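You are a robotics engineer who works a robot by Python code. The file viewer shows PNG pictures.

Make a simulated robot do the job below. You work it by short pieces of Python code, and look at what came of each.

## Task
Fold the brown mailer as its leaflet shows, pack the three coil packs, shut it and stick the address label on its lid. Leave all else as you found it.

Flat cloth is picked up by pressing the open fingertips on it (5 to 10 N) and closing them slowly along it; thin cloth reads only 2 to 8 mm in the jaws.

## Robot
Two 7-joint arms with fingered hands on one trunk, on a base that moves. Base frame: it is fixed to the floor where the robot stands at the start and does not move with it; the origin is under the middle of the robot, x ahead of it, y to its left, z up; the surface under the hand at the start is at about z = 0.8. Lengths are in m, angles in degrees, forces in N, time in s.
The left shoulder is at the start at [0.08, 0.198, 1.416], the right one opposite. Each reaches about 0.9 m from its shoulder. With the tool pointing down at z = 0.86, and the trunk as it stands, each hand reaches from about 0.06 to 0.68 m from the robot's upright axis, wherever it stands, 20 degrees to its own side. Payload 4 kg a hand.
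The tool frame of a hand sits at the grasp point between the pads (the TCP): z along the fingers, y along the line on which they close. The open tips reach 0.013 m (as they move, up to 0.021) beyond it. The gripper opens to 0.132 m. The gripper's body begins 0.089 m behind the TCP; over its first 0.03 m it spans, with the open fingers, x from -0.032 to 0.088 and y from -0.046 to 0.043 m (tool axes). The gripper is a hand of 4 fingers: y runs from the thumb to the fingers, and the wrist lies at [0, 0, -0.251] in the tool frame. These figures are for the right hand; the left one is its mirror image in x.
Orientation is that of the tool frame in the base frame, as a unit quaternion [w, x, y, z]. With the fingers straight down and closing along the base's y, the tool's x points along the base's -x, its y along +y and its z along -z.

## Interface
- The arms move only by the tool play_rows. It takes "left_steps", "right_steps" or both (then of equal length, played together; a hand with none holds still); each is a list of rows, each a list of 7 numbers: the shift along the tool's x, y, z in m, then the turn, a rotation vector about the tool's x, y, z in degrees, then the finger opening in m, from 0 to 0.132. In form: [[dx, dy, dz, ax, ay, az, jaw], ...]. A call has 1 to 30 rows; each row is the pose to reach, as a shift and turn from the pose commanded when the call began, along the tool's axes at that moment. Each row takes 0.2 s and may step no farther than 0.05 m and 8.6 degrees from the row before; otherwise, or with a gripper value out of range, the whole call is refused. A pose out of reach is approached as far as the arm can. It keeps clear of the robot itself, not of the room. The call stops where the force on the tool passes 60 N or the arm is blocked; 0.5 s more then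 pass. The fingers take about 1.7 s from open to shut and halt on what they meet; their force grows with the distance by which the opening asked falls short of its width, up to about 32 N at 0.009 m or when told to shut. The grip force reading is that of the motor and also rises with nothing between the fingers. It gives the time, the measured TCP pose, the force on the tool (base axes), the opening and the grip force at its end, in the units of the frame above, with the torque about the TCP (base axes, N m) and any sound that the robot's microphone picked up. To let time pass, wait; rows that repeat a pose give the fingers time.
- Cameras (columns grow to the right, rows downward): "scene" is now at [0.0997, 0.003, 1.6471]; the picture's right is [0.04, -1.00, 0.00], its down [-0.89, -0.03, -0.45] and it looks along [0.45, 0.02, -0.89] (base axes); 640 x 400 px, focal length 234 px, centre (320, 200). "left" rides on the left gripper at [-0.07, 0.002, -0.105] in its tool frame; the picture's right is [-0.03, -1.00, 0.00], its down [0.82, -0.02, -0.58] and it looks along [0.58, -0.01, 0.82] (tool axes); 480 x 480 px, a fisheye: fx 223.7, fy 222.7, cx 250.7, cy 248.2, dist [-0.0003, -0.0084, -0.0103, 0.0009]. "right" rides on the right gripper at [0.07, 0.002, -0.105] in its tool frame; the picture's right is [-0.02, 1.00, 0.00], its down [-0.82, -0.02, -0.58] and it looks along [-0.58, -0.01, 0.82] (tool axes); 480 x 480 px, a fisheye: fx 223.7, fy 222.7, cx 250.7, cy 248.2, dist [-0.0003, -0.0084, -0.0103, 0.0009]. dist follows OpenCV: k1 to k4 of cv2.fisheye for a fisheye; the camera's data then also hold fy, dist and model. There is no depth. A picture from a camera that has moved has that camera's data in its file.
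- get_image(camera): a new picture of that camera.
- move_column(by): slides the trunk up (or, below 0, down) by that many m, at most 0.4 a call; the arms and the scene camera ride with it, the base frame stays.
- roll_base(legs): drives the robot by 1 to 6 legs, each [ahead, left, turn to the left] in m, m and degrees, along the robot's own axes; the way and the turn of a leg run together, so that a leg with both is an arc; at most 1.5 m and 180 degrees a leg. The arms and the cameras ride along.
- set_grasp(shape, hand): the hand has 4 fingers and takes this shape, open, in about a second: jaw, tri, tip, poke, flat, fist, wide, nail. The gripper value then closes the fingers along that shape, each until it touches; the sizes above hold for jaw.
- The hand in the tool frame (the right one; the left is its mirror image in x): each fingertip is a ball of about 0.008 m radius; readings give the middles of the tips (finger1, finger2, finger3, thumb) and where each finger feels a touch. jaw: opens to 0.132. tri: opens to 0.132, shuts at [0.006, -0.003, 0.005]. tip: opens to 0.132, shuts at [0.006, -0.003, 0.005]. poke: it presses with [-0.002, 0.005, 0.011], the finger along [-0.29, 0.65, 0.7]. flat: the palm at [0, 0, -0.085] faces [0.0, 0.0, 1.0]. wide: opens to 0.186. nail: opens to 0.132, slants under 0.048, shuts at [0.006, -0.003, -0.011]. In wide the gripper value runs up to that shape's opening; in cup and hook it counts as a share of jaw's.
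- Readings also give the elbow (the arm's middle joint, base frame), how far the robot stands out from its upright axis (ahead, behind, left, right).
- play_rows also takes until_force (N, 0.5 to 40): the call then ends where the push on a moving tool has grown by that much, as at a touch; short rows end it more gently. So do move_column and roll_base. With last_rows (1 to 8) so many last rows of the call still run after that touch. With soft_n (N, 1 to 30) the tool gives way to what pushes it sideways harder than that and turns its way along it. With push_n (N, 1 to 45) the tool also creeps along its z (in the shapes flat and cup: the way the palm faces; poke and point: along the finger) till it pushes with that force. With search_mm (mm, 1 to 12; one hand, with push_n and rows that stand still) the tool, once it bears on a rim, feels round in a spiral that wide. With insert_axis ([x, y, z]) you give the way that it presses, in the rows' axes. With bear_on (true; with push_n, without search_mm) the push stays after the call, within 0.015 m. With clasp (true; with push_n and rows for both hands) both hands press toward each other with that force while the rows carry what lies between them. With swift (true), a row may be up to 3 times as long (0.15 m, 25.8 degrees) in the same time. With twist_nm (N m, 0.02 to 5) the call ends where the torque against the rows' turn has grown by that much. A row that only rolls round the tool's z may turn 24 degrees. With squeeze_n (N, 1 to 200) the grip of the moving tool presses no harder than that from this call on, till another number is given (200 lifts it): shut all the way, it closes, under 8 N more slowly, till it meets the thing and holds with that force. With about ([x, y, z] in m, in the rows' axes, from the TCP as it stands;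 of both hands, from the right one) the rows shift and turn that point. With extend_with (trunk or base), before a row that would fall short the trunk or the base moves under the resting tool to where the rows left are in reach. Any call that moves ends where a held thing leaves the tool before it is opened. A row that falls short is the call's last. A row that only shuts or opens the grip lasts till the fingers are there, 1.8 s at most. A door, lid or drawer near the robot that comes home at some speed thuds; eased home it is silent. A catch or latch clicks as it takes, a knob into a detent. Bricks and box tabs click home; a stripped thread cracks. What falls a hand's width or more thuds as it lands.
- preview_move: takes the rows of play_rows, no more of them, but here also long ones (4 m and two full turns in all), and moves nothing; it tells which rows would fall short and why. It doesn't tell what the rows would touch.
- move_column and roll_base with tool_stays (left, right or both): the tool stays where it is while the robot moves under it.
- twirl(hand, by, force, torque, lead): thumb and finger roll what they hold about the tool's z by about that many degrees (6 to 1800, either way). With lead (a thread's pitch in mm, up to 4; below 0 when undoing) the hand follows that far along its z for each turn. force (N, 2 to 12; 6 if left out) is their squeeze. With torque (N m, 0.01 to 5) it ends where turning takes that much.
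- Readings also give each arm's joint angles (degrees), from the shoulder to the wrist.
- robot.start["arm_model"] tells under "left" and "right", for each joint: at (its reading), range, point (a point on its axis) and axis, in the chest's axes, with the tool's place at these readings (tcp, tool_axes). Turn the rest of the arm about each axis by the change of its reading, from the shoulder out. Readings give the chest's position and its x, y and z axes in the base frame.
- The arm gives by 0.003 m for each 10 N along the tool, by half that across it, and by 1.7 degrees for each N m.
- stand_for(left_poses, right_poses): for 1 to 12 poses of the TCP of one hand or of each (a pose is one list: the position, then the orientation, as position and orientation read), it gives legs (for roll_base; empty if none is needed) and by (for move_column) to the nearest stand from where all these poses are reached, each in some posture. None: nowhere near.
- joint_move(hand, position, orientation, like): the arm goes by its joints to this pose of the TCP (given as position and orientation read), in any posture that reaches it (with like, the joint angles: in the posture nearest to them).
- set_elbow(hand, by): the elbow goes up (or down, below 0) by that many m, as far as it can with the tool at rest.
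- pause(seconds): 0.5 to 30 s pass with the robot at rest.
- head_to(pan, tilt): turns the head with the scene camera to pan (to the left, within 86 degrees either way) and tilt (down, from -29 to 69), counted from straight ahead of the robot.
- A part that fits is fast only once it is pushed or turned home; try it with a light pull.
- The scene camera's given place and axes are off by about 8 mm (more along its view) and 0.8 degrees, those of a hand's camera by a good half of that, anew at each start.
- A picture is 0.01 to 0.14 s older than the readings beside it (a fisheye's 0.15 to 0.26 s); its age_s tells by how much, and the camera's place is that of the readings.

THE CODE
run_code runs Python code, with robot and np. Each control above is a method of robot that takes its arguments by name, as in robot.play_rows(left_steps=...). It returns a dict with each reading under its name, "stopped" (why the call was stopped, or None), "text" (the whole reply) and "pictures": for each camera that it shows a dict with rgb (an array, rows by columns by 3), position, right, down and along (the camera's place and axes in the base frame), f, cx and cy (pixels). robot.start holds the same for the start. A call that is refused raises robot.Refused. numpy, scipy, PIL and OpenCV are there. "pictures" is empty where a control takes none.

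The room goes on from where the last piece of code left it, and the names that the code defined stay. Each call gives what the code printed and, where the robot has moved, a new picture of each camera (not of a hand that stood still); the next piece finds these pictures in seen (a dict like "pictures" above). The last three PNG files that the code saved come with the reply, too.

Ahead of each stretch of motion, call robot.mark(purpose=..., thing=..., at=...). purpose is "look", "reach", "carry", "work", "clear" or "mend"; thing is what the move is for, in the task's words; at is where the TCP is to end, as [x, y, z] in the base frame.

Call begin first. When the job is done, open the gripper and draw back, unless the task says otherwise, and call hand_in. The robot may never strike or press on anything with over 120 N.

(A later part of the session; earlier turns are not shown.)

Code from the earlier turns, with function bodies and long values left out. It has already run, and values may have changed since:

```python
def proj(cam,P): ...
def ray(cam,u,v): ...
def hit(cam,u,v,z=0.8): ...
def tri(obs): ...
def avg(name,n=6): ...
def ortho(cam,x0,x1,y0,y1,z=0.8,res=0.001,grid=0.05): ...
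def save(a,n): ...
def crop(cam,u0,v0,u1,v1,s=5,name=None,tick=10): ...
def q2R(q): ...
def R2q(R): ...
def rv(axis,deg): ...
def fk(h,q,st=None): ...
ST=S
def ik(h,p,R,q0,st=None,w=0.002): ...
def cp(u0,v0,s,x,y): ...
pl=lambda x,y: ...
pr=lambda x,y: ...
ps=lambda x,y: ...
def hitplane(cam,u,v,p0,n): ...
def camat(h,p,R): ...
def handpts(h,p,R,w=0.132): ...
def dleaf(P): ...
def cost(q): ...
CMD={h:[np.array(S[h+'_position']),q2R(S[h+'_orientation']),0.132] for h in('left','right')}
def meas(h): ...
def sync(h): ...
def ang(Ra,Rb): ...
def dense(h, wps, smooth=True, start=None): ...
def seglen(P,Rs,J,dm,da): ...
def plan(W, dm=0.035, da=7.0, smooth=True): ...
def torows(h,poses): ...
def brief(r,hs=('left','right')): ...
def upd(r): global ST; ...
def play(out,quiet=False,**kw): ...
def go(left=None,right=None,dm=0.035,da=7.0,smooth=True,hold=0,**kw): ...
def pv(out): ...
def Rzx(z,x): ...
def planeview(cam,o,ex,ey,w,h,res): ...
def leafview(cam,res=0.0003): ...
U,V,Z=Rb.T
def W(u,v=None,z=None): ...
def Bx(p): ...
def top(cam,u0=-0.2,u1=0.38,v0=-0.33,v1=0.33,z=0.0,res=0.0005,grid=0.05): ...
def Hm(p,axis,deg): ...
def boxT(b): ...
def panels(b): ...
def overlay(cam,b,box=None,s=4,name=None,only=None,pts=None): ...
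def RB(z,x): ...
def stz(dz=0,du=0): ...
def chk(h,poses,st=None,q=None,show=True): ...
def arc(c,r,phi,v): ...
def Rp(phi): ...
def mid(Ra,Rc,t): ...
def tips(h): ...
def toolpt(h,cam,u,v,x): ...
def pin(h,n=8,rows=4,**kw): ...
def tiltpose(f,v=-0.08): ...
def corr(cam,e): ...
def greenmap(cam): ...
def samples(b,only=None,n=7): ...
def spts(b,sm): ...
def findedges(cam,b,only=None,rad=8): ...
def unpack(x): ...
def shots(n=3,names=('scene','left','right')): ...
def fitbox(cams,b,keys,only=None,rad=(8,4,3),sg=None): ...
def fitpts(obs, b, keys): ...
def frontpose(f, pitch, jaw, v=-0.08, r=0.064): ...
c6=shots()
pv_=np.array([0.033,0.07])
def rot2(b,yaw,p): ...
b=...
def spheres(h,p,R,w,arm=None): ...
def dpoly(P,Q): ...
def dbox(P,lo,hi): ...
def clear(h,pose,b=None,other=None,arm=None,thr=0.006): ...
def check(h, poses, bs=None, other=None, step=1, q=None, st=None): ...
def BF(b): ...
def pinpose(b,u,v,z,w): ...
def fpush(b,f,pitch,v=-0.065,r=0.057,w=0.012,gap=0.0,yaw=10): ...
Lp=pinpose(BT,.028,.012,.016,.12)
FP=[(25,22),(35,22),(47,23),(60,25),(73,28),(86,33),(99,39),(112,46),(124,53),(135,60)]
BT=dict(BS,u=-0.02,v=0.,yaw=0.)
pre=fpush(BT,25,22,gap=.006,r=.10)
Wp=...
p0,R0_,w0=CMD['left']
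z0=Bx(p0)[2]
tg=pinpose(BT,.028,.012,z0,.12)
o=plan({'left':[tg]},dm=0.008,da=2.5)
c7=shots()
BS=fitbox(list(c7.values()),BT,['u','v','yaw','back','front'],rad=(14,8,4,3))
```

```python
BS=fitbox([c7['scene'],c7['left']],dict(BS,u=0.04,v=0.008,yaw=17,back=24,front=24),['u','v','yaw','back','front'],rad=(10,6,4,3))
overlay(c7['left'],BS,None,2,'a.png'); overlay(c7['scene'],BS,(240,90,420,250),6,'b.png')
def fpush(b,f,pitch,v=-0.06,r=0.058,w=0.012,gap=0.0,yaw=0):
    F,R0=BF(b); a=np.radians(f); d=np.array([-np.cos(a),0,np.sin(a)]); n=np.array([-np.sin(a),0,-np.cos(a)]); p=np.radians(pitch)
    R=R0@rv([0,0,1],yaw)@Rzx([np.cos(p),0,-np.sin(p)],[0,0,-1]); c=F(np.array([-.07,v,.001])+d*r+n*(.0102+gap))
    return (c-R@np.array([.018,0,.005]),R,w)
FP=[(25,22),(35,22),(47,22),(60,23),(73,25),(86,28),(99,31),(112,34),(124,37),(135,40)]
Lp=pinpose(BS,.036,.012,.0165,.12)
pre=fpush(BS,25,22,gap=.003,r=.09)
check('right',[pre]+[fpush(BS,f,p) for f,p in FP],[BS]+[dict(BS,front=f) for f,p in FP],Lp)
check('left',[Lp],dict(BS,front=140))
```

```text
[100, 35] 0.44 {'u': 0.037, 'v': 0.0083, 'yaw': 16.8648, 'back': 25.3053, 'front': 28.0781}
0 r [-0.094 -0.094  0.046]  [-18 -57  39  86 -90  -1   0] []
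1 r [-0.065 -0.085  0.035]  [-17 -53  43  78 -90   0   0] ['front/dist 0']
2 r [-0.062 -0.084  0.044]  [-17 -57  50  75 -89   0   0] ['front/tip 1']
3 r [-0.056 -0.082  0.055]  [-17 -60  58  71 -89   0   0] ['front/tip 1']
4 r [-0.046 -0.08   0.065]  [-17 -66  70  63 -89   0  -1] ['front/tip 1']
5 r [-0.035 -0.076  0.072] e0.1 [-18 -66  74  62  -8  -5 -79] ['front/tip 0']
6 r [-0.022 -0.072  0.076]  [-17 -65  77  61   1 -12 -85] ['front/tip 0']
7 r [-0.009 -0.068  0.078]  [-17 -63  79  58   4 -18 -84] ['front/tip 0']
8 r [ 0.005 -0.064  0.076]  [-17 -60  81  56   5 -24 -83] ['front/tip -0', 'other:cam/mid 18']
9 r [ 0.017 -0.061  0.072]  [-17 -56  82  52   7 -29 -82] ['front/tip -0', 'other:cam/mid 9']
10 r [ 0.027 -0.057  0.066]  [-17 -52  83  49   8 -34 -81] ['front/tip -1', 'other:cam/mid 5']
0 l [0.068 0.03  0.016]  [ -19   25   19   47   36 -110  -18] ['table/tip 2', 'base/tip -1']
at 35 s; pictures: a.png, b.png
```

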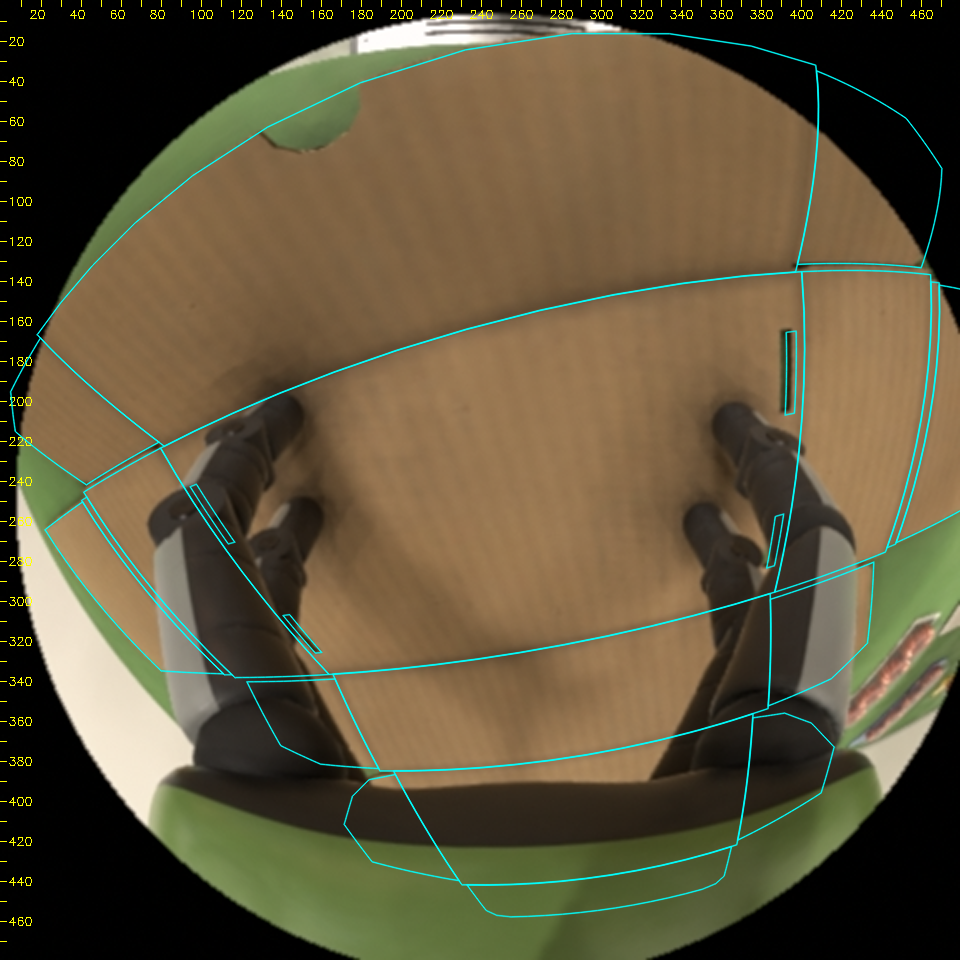

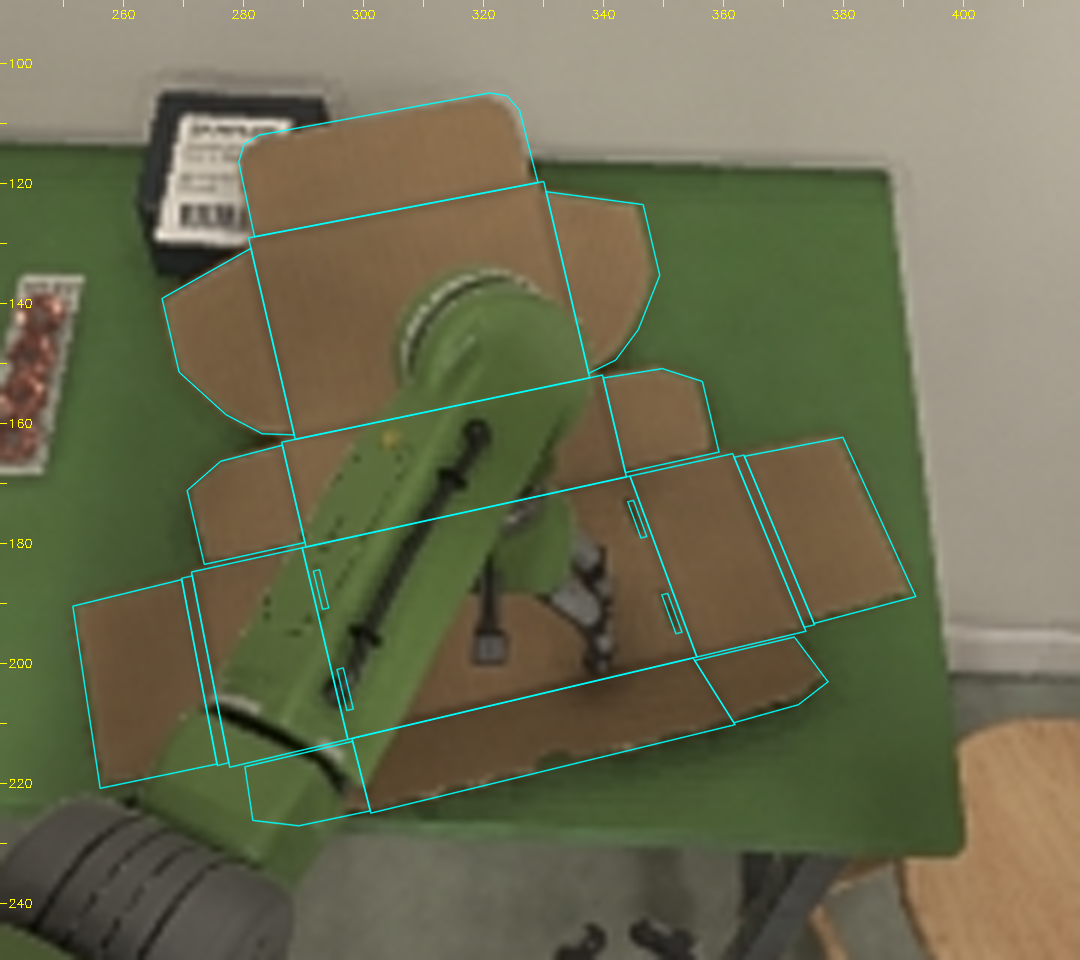

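```python
Lp=pinpose(BS,.036,.022,.0165,.12)
for yaw in(20,-15):
    print(yaw)
    kw=dict(v=-0.07,w=0.006,yaw=yaw)
    pre=fpush(BS,25,22,gap=.003,r=.09,**kw)
    o=plan({'right':[pre]})['right']
    check('right',o[1::2]+[fpush(BS,f,p,**kw) for f,p in FP],[BS]*len(o[1::2])+[dict(BS,front=f) for f,p in FP],Lp)
```

```text
20
0 r [-0.145 -0.085  0.03 ]  [-15 -42  -2 110 -86   9 -12] []
1 r [-0.091 -0.103  0.046]  [  18  -32    4  105 -125   62  -16] []
2 r [-0.062 -0.094  0.035]  [  13  -27    4  101 -123   56  -12] ['front/mid -4', 'efR/mid -3']
3 r [-0.059 -0.093  0.044]  [  12  -28    5  102 -125   56  -10] ['front/dist -2', 'efR/mid -1']
4 r [-0.053 -0.091  0.055]  [  11  -28    6  103 -127   56   -7] ['front/tip -2', 'efR/mid 2']
5 r [-0.044 -0.089  0.065]  [   9  -28    7  104 -131   56   -1] ['front/tip -3', 'efR/mid 4']
6 r [-0.033 -0.085  0.072]  [   7  -27    9  105 -137   56    6] ['front/tip -3']
7 r [-0.02  -0.081  0.076]  [   5  -26   12  105 -145   57   13] ['front/tip -3']
8 r [-0.007 -0.076  0.078]  [   2  -24   14  104 -152   60   19] ['front/tip -4']
9 r [ 0.007 -0.072  0.076]  [   0  -22   15  102 -158   62   24] ['front/tip -4']
10 r [ 0.019 -0.068  0.072]  [  -2  -19   16  100 -163   65   28] ['front/tip -3']
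11 r [ 0.029 -0.065  0.066]  [  -3  -30   45   78 -164   62   29] ['front/tip -3']
-15
0 r [-0.145 -0.086  0.03 ]  [-62 -40   5 105 -61 -60  25] []
1 r [-0.091 -0.104  0.046]  [-40 -38   8 105 -62 -43   7] []
2 r [-0.062 -0.095  0.035]  [-36 -33   8 100 -62 -38   3] ['front/dist -2']
3 r [-0.059 -0.094  0.044]  [-35 -34   9 101 -59 -38  -1] ['front/dist -1']
4 r [-0.053 -0.093  0.055]  [-35 -34  11 102 -56 -39  -5] ['front/tip -1']
5 r [-0.043 -0.09   0.065]  [-34 -34  13 103 -50 -39 -11] ['front/tip -2']
6 r [-0.032 -0.087  0.072]  [-32 -34  17 103 -41 -41 -20] ['front/tip -2']
7 r [-0.019 -0.083  0.076]  [-30 -33  20 102 -31 -44 -29] ['front/tip -3']
8 r [-0.006 -0.079  0.078]  [-28 -31  22 100 -23 -48 -35] ['front/tip -3']
9 r [ 0.008 -0.075  0.076]  [-27 -29  24  98 -16 -52 -39] ['front/tip -3']
10 r [ 0.02  -0.072  0.072]  [-26 -26  26  96 -11 -56 -42] ['front/tip -3']
11 r [ 0.03  -0.069  0.066]  [-25 -23  27  93  -7 -60 -44] ['front/tip -3']
at 35 s; pictures: none, as the robot has not moved
```

```python
kw=dict(v=-0.07,w=0.006,yaw=-15)
pre=fpush(BS,28,22,gap=.004,r=.09,**kw)
sync('left'); sync('right')
robot.mark(purpose="mend",thing="brown mailer",at=Lp[0].tolist())
pl=CMD['left'][0]
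r=go(left=[(pl+Z*.014+U*.008,None),pinpose(BS,.034,.021,.029,.12),pinpose(BS,.036,.022,.019,.12)],right=[(W(-.165,-.08,.03),mid(CMD['right'][1],pre[1],.4),.008),(W(-.12,-.10,.043),pre[1],.006),pre],dm=0.025)
r=pin('left',20,rows=3)
FP=[(35,22),(47,22),(60,23),(73,25),(86,28),(99,31),(112,34),(124,37),(135,40),(135,40),(135,40),(120,37),(100,33),(80,30)]
ps_=[fpush(BS,28,22,gap=.003,r=.073,**kw),fpush(BS,28,22,gap=.002,**kw)]+[fpush(BS,f,p,**kw) for f,p in FP]+[fpush(BS,62,28,r=.068,**kw)]
robot.mark(purpose="work",thing="brown mailer",at=ps_[10][0].tolist())
r=play({'right':ps_})
c8=shots()
b=dict(BS,front=85)
overlay(c8['right'],b,None,2,'a.png'); overlay(c8['left'],b,None,2,'b.png'); overlay(c8['scene'],b,(240,90,420,250),6,'c.png')
```

```text
t 36.2 stopped: stopped in row 3 (left hand): the held thing left the tool; the commanded pose is now the measured one
  left p [ 0.4138 -0.0162  0.822 ] err [0. 0. 0.] 0.0 F [0.3, 0.4, 0.6] T [0.04, 0.0, 0.03] w 0.1209 g 0.0 q [ -23.   11.   27.   59.   41. -120.  -25.]
  right p [ 0.256  -0.1457  0.8278] err [0. 0. 0.] 0.0 F [0.3, 0.3, -0.7] T [0.0, 0.03, 0.0] w 0.0054 g 7.5 q [-79. -41.   4. 105. -53. -78.  36.]
  * left joints allow a turn about the tool's z of [150.0, -200.0]
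  * right joints allow a turn about the tool's z of [130.0, -210.0]
  * stopped in row 3 (left hand) the held thing left the tool; the commanded pose is now the measured one
t 37.2 stopped: None
  left p [ 0.4129 -0.0158  0.8146] err [0. 0. 0.] 0.0 F [-4.7, 0.6, 17.6] T [-0.05, -0.14, -0.07] w 0.1201 g 0.0 q [ -23.   12.   26.   58.   40. -117.  -27.]
  * left_mean force [-2.07, 0.21, 8.19]
  * left_still pressing with 20
  * left_touch [[-0.0177, 0.0736, 0.0114], [0.0192, 0.0737, 0.012], [0.0191, -0.0741, 0.0119], [-0.0179, -0.0685, 0.0124]]
  * right_mean force [-0.03, 0.12, -0.01]
  * left joints allow a turn about the tool's z of [140.0, -200.0]
Traceback (most recent call last):
  File "code29", line 12, in <module>
    r=play({'right':ps_})
  File "code8", line 54, in play
    r=upd(robot.play_rows(**{h+'_steps':torows(h,out[h][i:i+sz]) for h in out},**kw))
          ~~~~~~~~~~~~~~~^^^^^^^^^^^^^^^^^^^^^^^^^^^^^^^^^^^^^^^^^^^^^^^^^^^^^^^^^^^
Refused: row 1 steps farther than a row can; nothing moved
at 37 s; pictures: scene, right
```

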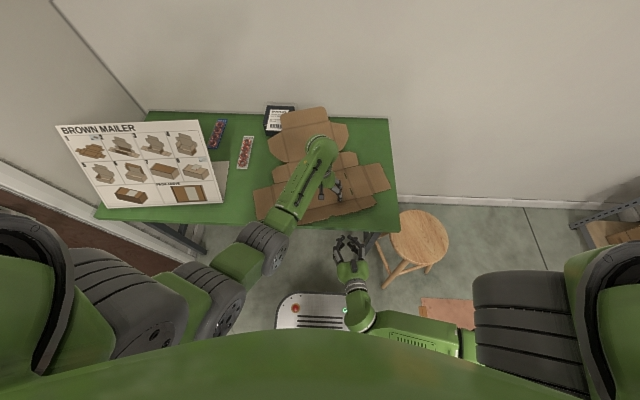

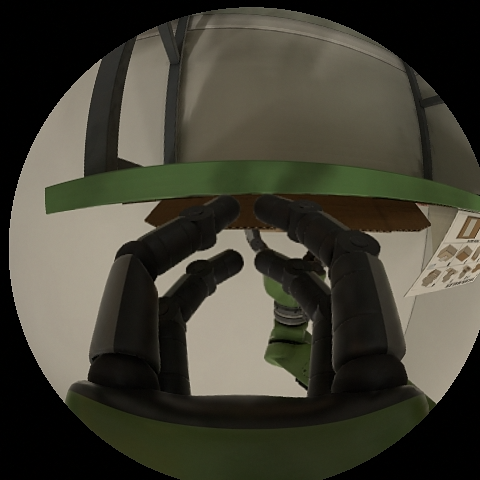

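```python
def must(r):
    if r['stopped']: raise RuntimeError(r['stopped'])
    return r
sync('left'); sync('right'); pl=CMD['left'][0]
robot.mark(purpose="mend",thing="brown mailer",at=Lp[0].tolist())
r=must(go(left=[(pl+Z*.019+U*.006,None,.13),pinpose(BS,.034,.018,.034,.13),pinpose(BS,.036,.018,.024,.13)],right=[(W(-.15,-.085,.036),mid(CMD['right'][1],pre[1],.3),.006),(W(-.12,-.10,.043),pre[1],.006),pre],dm=0.025))
r=pin('left',20,rows=3)
c=shots(2,('left','scene')); BS=fitbox(list(c.values()),BS,['u','v','yaw'],rad=(5,3))
print(Bx(tips('left')))
```

```text
t 39.2 stopped: None
  left p [0.4626 0.022  0.8156] err [ 1.   1.6 -8.4] 0.5 F [-1.1, -0.3, 2.7] T [0.01, 0.02, 0.01] w 0.1308 g 0.1 q [ -18.   24.   20.   47.   36. -111.  -19.]
  right p [ 0.3426 -0.1515  0.8472] err [ 0.3  0.6 -2.1] 0.4 F [0.0, -0.5, 0.3] T [0.0, -0.02, 0.03] w 0.0078 g 0.1 q [-41. -38.   8. 105. -61. -44.   6.]
  * left_touch [[-0.0182, 0.0725, 0.0115], [0.0175, 0.0739, 0.0116], [0.0176, -0.0728, 0.0126], [-0.017, -0.0726, 0.013]]
  * left joints allow a turn about the tool's z of [150.0, -190.0]
  * right joints allow a turn about the tool's z of [160.0, -200.0]
t 40.3 stopped: None
  left p [0.4629 0.0227 0.8148] err [0. 0. 0.] 0.0 F [-4.3, 1.9, 17.7] T [-0.1, -0.07, -0.01] w 0.1294 g 0.0 q [ -18.   24.   20.   46.   36. -110.  -19.]
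  * left_mean force [-2.62, 0.89, 13.72]
  * left_still pressing with 20
  * left_touch [[-0.018, 0.0748, 0.012], [0.0172, 0.0763, 0.012], [0.018, -0.0749, 0.0107], [-0.017, -0.0779, 0.0115]]
  * right_mean force [0.09, 0.05, -0.07]
  * left joints allow a turn about the tool's z of [150.0, -200.0]
[22, 79] 0.38 {'u': 0.0364, 'v': 0.0091, 'yaw': 16.8263}
[[ 0.0723 -0.0377  0.0095]
 [ 0.1064 -0.0268  0.0093]
 [ 0.0637  0.1137  0.0104]
 [ 0.0286  0.1027  0.0108]]
at 40 s; pictures: scene, right, left
```

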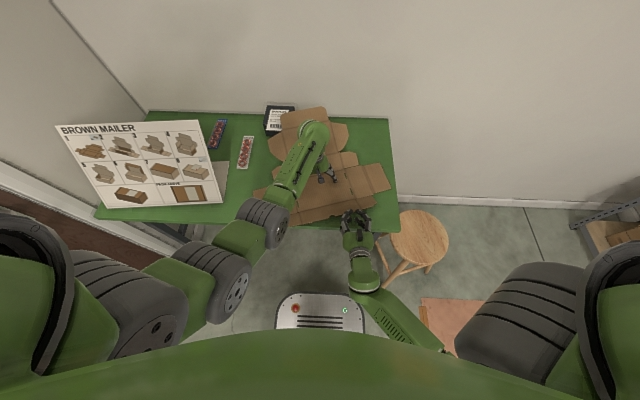

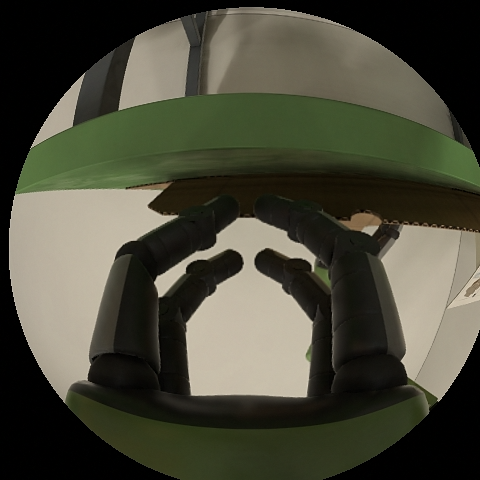

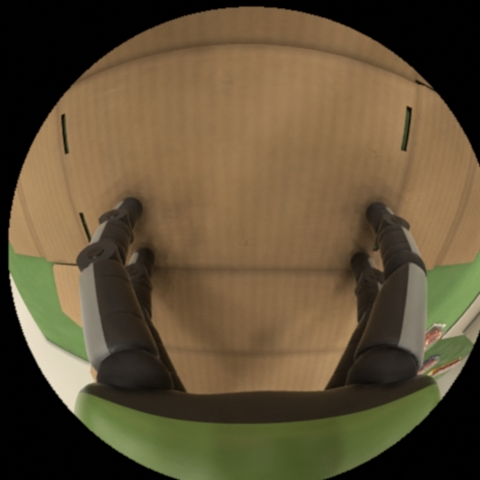

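```python
def pin(h,n=8,rows=3,**kw):
    r=upd(robot.play_rows(**{h+'_steps':[[0,0,0,0,0,0,CMD[h][2]]]*rows},push_n=n,bear_on=True,**kw)); sync(h); CMD[h][0]=CMD[h][0]+CMD[h][1][:,2]*n*0.00043; brief(r,[h]); return r
CMD['left'][0]=CMD['left'][0]+CMD['left'][1][:,2]*0.0086
sync('right')
FP=[(35,22),(47,22),(60,23),(73,25),(86,28),(99,31),(112,34),(124,37),(135,40),(135,40),(135,40),(120,37),(100,33),(80,30)]
ps_=[fpush(BS,28,22,gap=.004,r=.074,**kw),fpush(BS,28,22,gap=.003,**kw)]+[fpush(BS,f,p,**kw) for f,p in FP]+[fpush(BS,62,28,r=.066,**kw)]
robot.mark(purpose="work",thing="brown mailer",at=ps_[10][0].tolist())
r=play({'right':ps_})
c8=shots()
b=dict(BS,front=85)
overlay(c8['right'],b,None,2,'a.png'); overlay(c8['left'],b,None,2,'b.png'); overlay(c8['scene'],b,(240,90,420,250),6,'c.png')
```

```text
t 44.8 stopped: None
  right p [ 0.3846 -0.1279  0.874 ] err [ 1.4 -0.4  1.3] 0.5 F [1.0, -0.3, -0.5] T [-0.03, -0.05, -0.02] w 0.0066 g 0.0 q [-31. -37.  20. 104. -35. -43. -25.]
  * left_still pressing with 20
  * left_touch [[-0.0185, 0.0743, 0.0107], [0.0183, 0.0752, 0.0117], [0.0183, -0.0736, 0.012], [-0.0192, -0.0776, 0.0119]]
  * right joints allow a turn about the tool's z of [200.0, -150.0]
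at 45 s; pictures: scene, right, a.png, b.png, c.png
```

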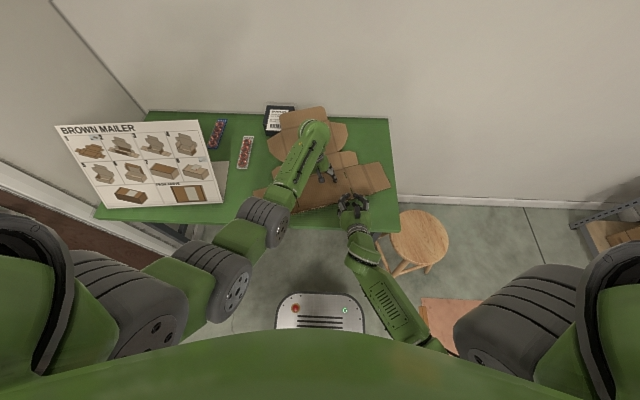

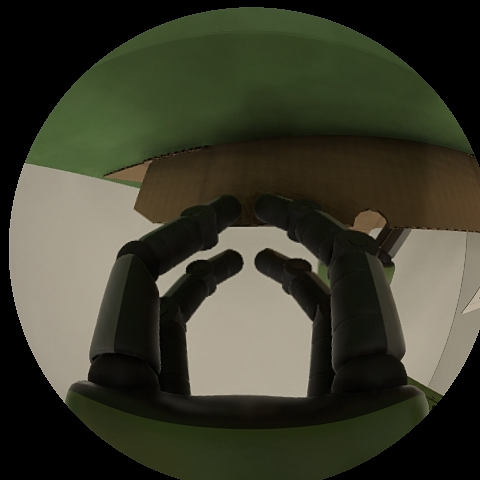

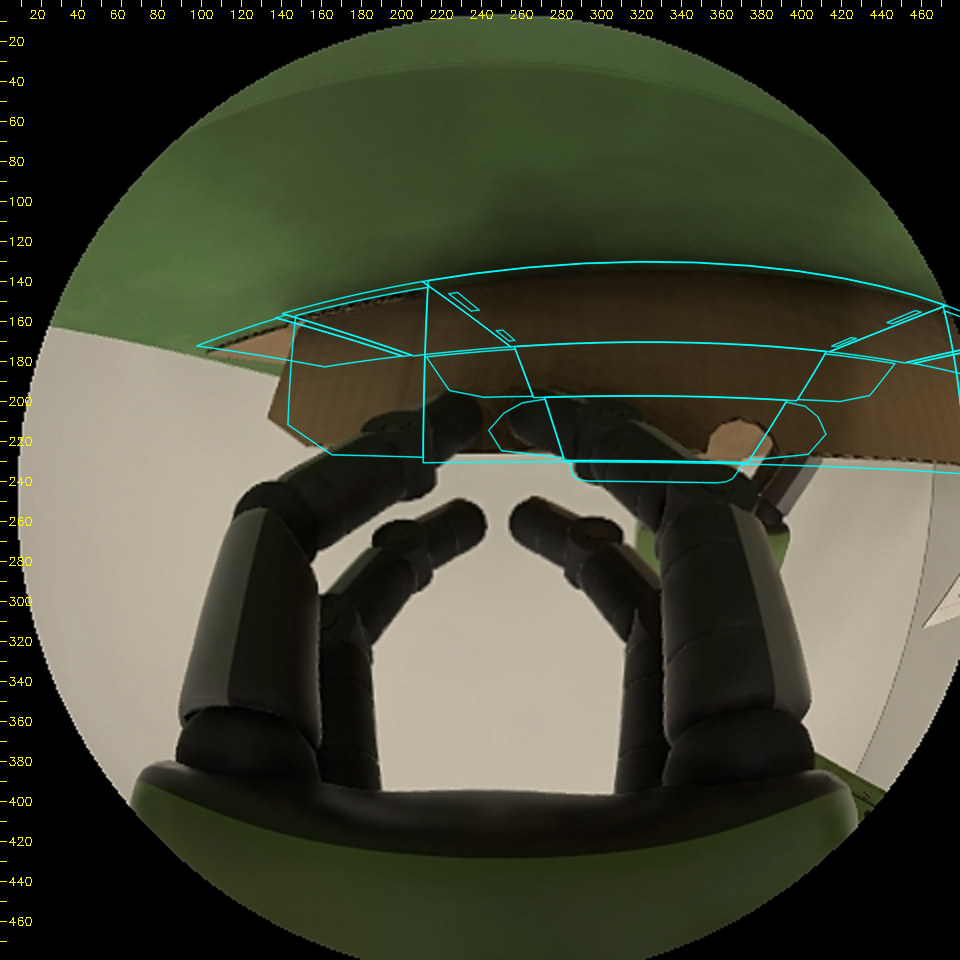

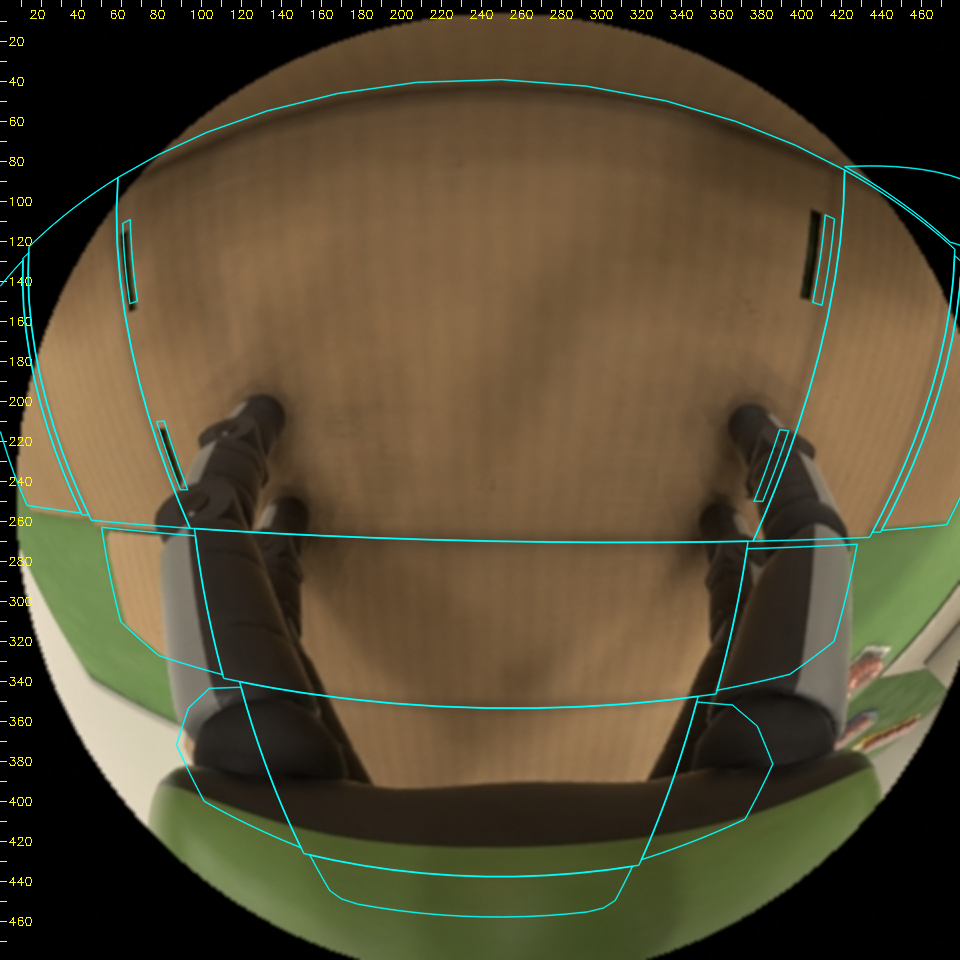

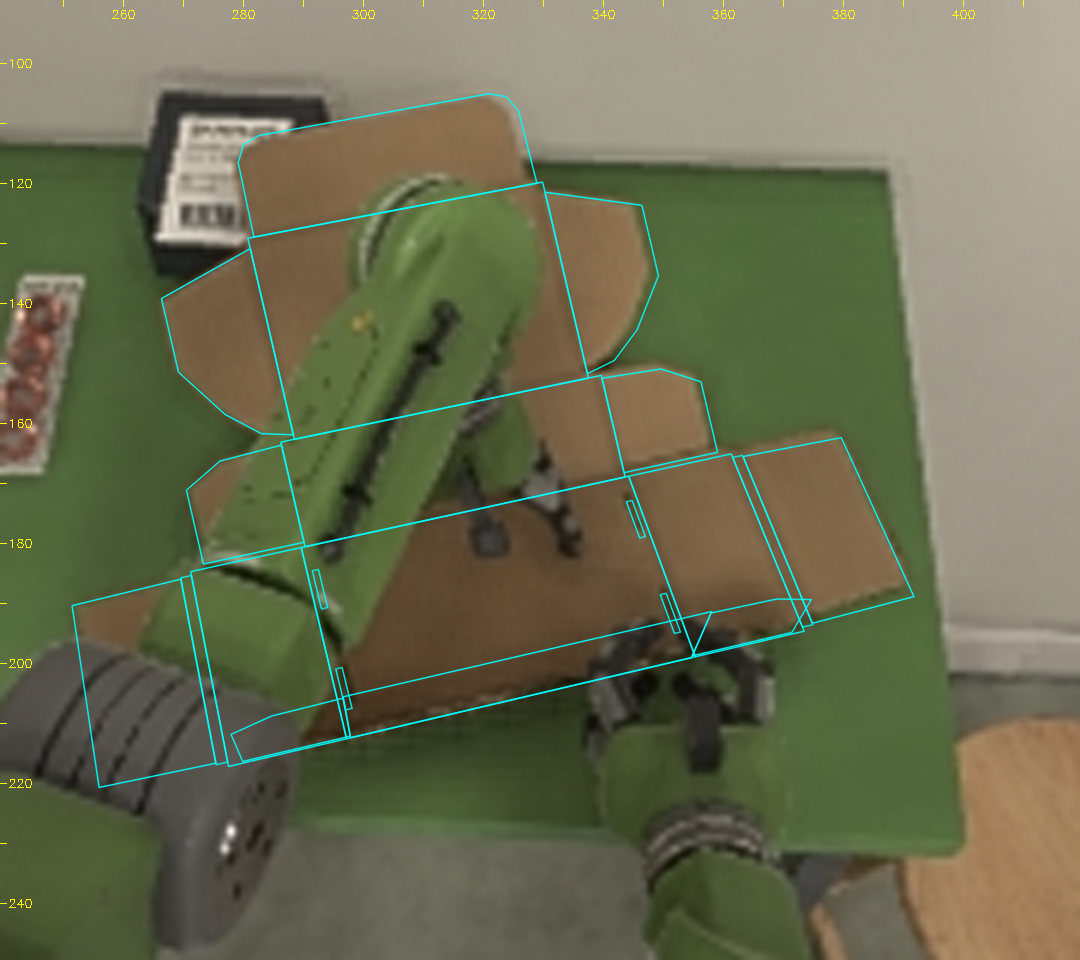

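```python
b=fitpts([(c8['right'],'efR',2,133.3,208),(c8['right'],'efR',1,147,161)],dict(BS,front=70),['front'])
overlay(c8['right'],b,(90,120,290,260),6,'a.png',only=['front','efR']); overlay(c8['scene'],b,(270,160,400,240),9,'b.png',only=['front','efR','efL'])
```

```text
[-0.   0.4 -0.4 -4.2] {'front': 71.088}
at 45 s; pictures: a.png, b.png
```

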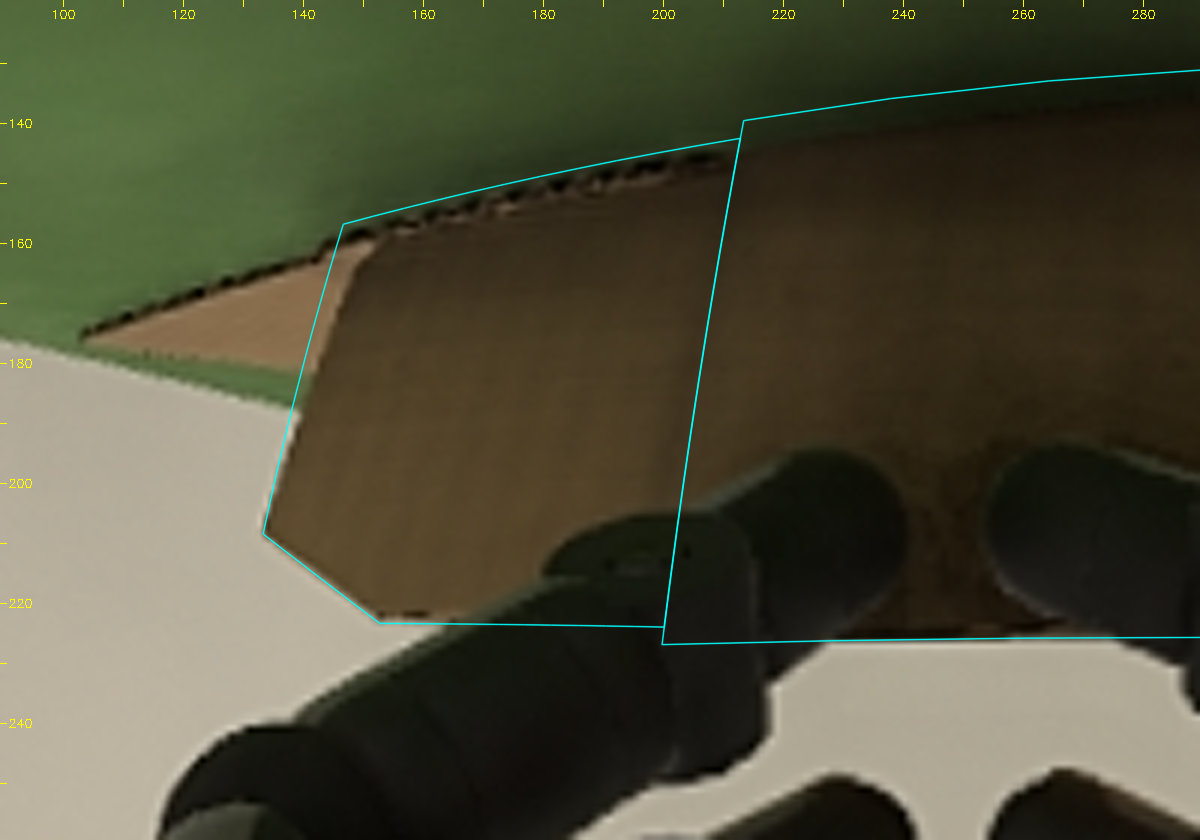

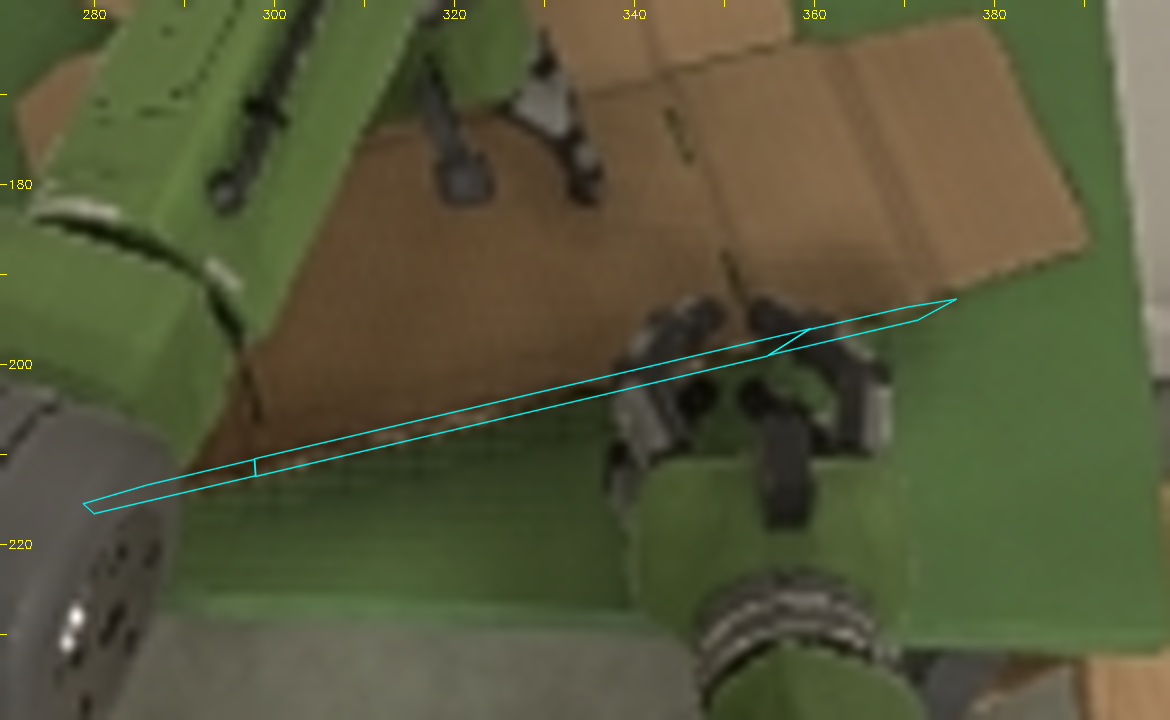

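```python
BS['front']=70
kw=dict(v=-0.088,w=0.006,yaw=-10,r=0.055)
FP=[(70,28),(90,29),(110,31),(128,33),(143,34),(155,35),(164,36)]
Lm=(*meas('left'),0.13)
ps_=[fpush(BS,f,p,**kw) for f,p in FP]
check('right',ps_,[dict(BS,front=f) for f,p in FP],Lm)
check('left',[Lm],dict(BS,front=165))
```

```text
0 r [-0.028 -0.103  0.067]  [-21 -38  22 101 -20 -31 -50] ['front/tip -1', 'efR/tip 6']
1 r [-0.011 -0.098  0.074]  [-21 -35  24 100 -15 -35 -53] ['front/tip -2', 'efR/tip 6']
2 r [ 0.009 -0.092  0.074]  [-20 -32  26  97 -10 -39 -56] ['front/tip -2', 'efR/tip 5']
3 r [ 0.025 -0.087  0.068]  [-19 -29  26  94  -7 -42 -58] ['front/tip -2', 'efR/tip 5']
4 r [ 0.037 -0.084  0.06 ]  [-19 -26  26  91  -6 -43 -58] ['front/tip -2', 'efR/tip 5']
5 r [ 0.045 -0.081  0.051]  [-19 -24  26  88  -5 -43 -59] ['front/tip -2', 'efR/tip 4', 'other:mid/dist 17']
6 r [ 0.049 -0.08   0.043]  [-19 -22  25  87  -5 -44 -59] ['front/tip -1', 'efR/tip 4', 'other:mid/dist 11']
0 l [0.068 0.036 0.014]  [ -18   25   20   46   35 -109  -19] ['table/tip 0', 'base/tip -3', 'back/tip 5']
at 45 s; pictures: none, as the robot has not moved
```

```python
robot.mark(purpose="work",thing="brown mailer",at=ps_[-1][0].tolist())
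r=must(play({'right':[fpush(BS,66,28,**dict(kw,v=-0.08,yaw=-13,r=.06))]+ps_[1:]+[ps_[-1]]*4}))
cc=shots(1,('right',)); print(r['right_mean force'] if 'right_mean force' in r else '')
r=must(play({'right':[ps_[5],ps_[3],ps_[2],ps_[1],fpush(BS,68,28,**dict(kw,r=.064))]}))
c9=shots()
overlay(cc['right'],dict(BS,front=164),None,2,'a.png',only=['front','efR','base'])
overlay(c9['right'],dict(BS,front=90),(90,100,330,280),5,'b.png',only=['front','efR']); overlay(c9['scene'],dict(BS,front=90),(270,160,400,240),9,'c.png',only=['front','efR','efL'])
```

```text
t 47.5 stopped: None
  right p [ 0.471  -0.1014  0.8554] err [-1.2 -5.  11.9] 0.5 F [-10.1, -12.2, 19.5] T [-0.49, 0.21, -0.09] w 0.0086 g 8.0 q [-18. -24.  28.  87.  -3. -45. -60.]
  * left_mean force [2.23, 2.84, 19.89]
  * left_still pressing with 20
  * left_touch [[-0.0187, 0.0773, 0.0119], [0.0183, 0.0716, 0.012], [0.0182, -0.0769, 0.0116], [-0.0206, -0.0758, 0.0108]]
  * right_mean force [-11.83, -11.09, 19.81]
  * right_touch [None, None, None, [0.0209, -0.0084, 0.0105]]
  * right joints allow a turn about the tool's z of [230.0, -110.0]
[-11.83, -11.09, 19.81]
t 48.5 stopped: stopped in row 3 (right hand): the held thing left the tool; the commanded pose is now the measured one
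  right p [ 0.4651 -0.1026  0.8634] err [0. 0. 0.] 0.0 F [-1.6, -1.2, 3.2] T [-0.05, 0.08, 0.03] w 0.0055 g 0.1 q [-18. -26.  28.  90.  -4. -44. -60.]
  * left_still pressing with 20
  * left_touch [[-0.0178, 0.0755, 0.0122], [0.0186, 0.0745, 0.0117], [0.0189, -0.0745, 0.0118], [-0.0173, -0.077, 0.0114]]
  * right_touch [[0.0232, 0.0043, 0.0118], None, None, None]
  * right joints allow a turn about the tool's z of [230.0, -110.0]
  * stopped in row 3 (right hand) the held thing left the tool; the commanded pose is now the measured one
Traceback (most recent call last):
  File "code34", line 5, in <module>
    r=must(play({'right':[ps_[5],ps_[3],ps_[2],ps_[1],fpush(BS,68,28,**dict(kw,r=.064))]}))
  File "code30", line 3, in must
    if r['stopped']: raise RuntimeError(r['stopped'])
                     ^^^^^^^^^^^^^^^^^^^^^^^^^^^^^^^^
RuntimeError: stopped in row 3 (right hand): the held thing left the tool; the commanded pose is now the measured one
at 48 s; pictures: scene, right
```

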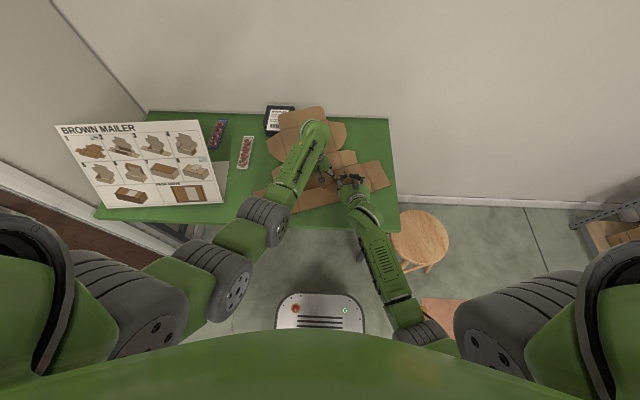

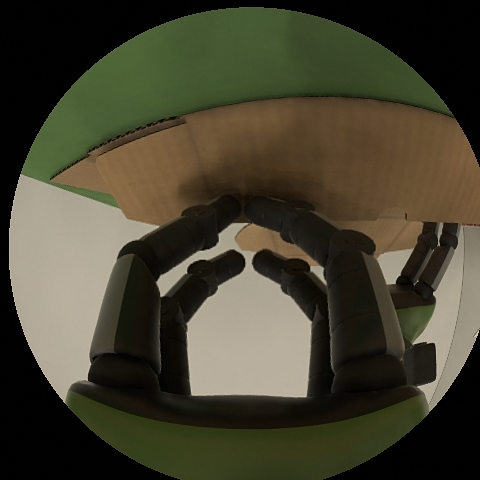

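```python
k2=dict(kw,w=0.012)
r=must(play({'right':[fpush(BS,f,p,**k2) for f,p in[(128,33),(110,31),(90,29)]]+[fpush(BS,68,28,**dict(k2,r=.064))]}))
c9=shots()
overlay(cc['right'],dict(BS,front=150),None,2,'a.png',only=['front','efR','base'])
overlay(c9['right'],dict(BS,front=80),(90,100,330,280),5,'b.png',only=['front','efR']); overlay(c9['scene'],dict(BS,front=80),(270,160,400,240),9,'c.png',only=['front','efR','efL'])
```

```text
t 49.9 stopped: None
  right p [ 0.3961 -0.1422  0.872 ] err [-1.7 -2.8 -2.8] 0.3 F [-0.7, 0.3, -0.7] T [-0.01, 0.0, -0.01] w 0.012 g 0.1 q [-20. -40.  24. 102. -18. -31. -52.]
  * left_still pressing with 20
  * left_touch [[-0.0188, 0.0761, 0.0117], [0.0179, 0.0746, 0.0118], [0.0195, -0.0745, 0.0124], [-0.0198, -0.0754, 0.0126]]
  * right joints allow a turn about the tool's z of [220.0, -120.0]
at 50 s; pictures: scene, right, a.png, b.png, c.png
```

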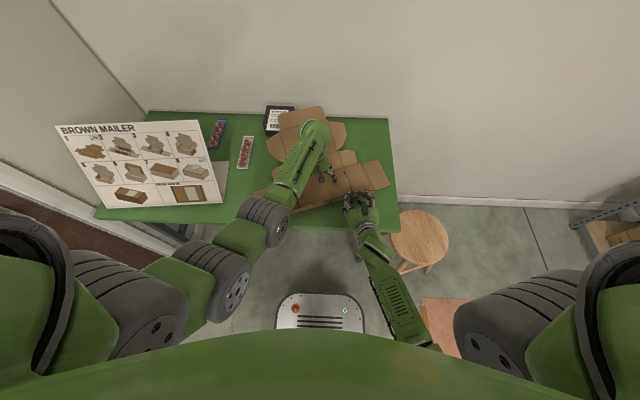

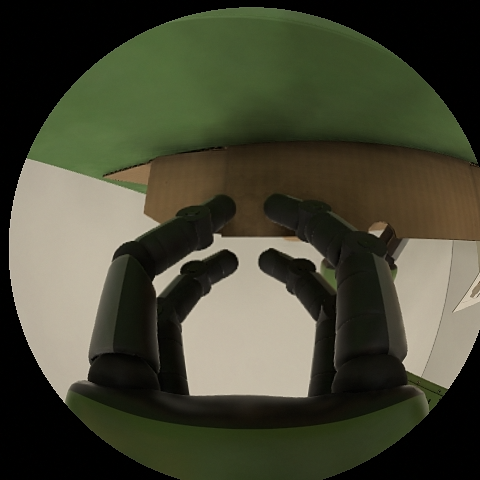

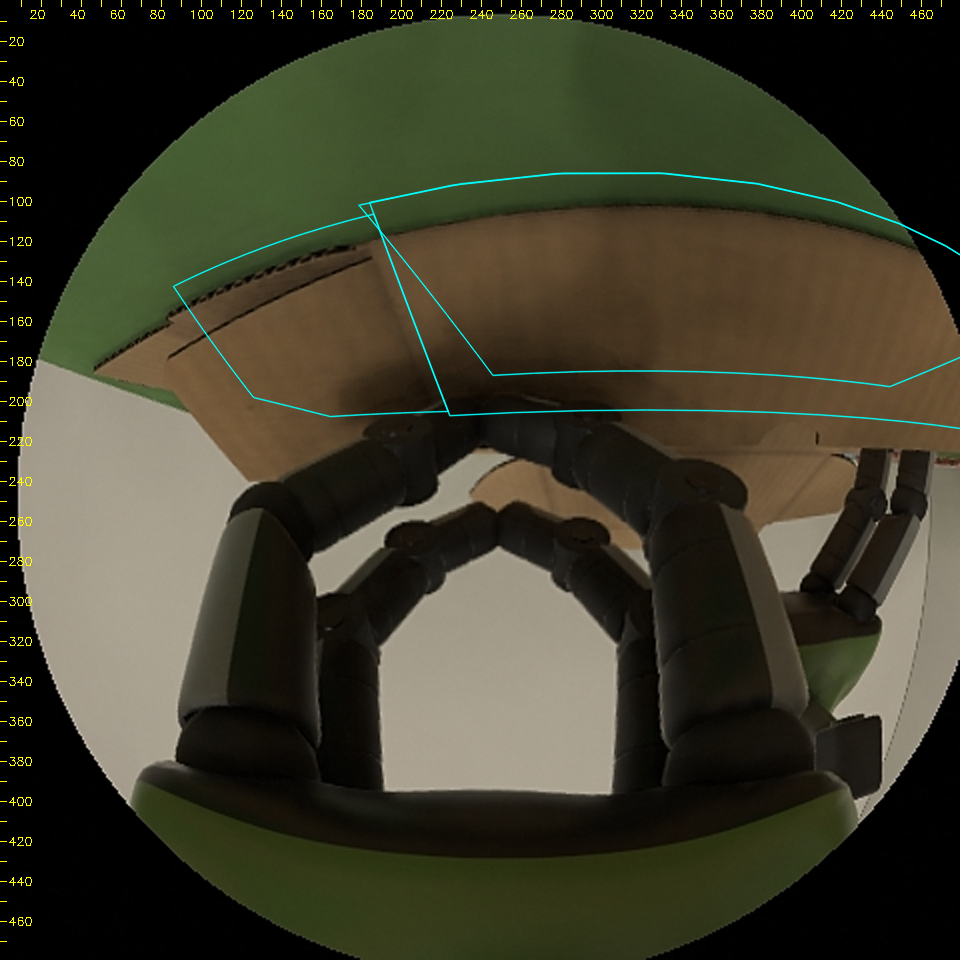

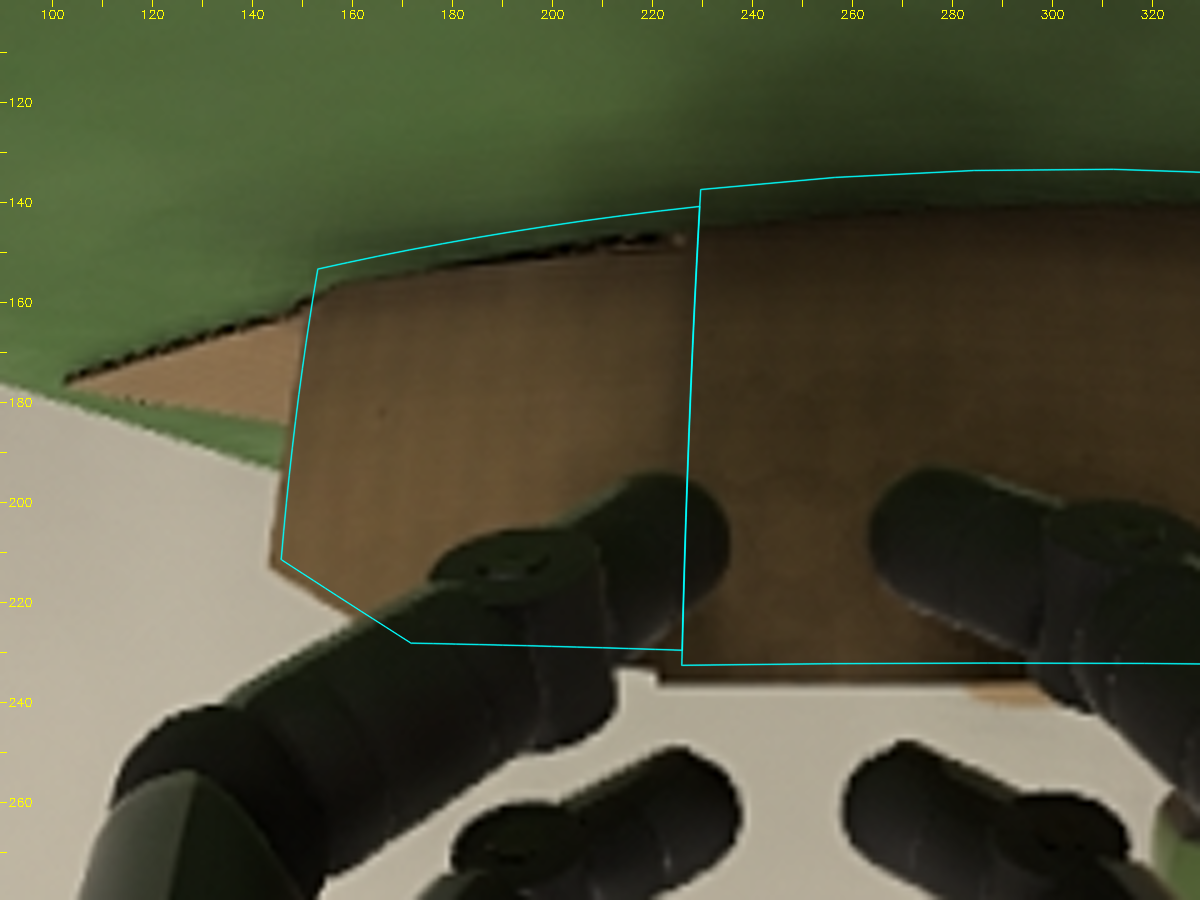

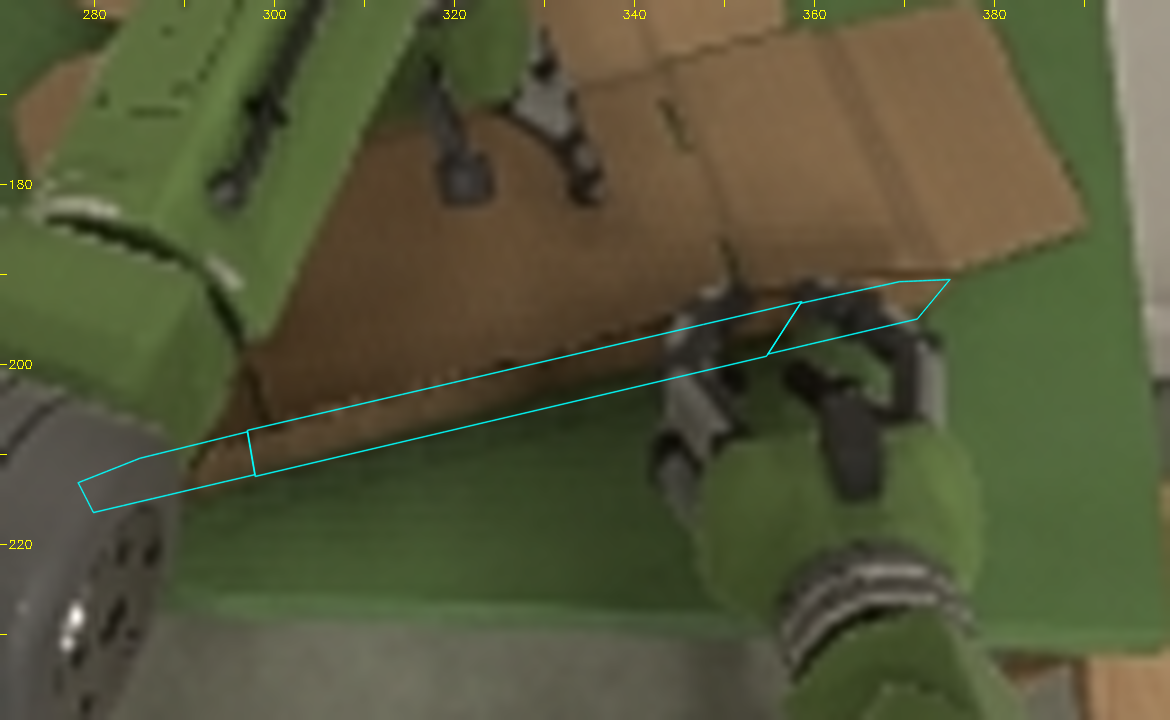

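```python
BS=fitbox([c9['scene'],c9['left']],dict(BS,u=BS['u']+.004),['u','v','yaw','back'],only=['oL','oR','iL','iR','ebL','ebR','dL','dR','lid','tuck'],rad=(6,4,3))
b=fitpts([(c9['right'],'efR',2,143.2,212.5),(c9['right'],'front',1,220.7,236.2)],dict(BS,front=75),['front'])
b2=fitpts([(cc['right'],'efR',2,124,238),(cc['right'],'efR',1,83,178)],dict(BS,front=135),['front','efR','u','z'])
overlay(c9['right'],b,(90,100,450,280),4,'a.png',only=['front','efR','oR','iR']); overlay(c9['scene'],b,(240,90,420,250),6,'b.png'); overlay(c9['left'],b,None,2,'c.png')
```

```text
[69, 20] 0.44 {'u': 0.0414, 'v': 0.0084, 'yaw': 19.0252, 'back': 24.2682}
[ 3.5 -1.3 -0.5 -5.2] {'front': 76.7545}
[-0.1 -0.   0.   0. ] {'front': 140.7085, 'efR': 5.038, 'u': 0.0302, 'z': 0.0267}
at 50 s; pictures: a.png, b.png, c.png
```

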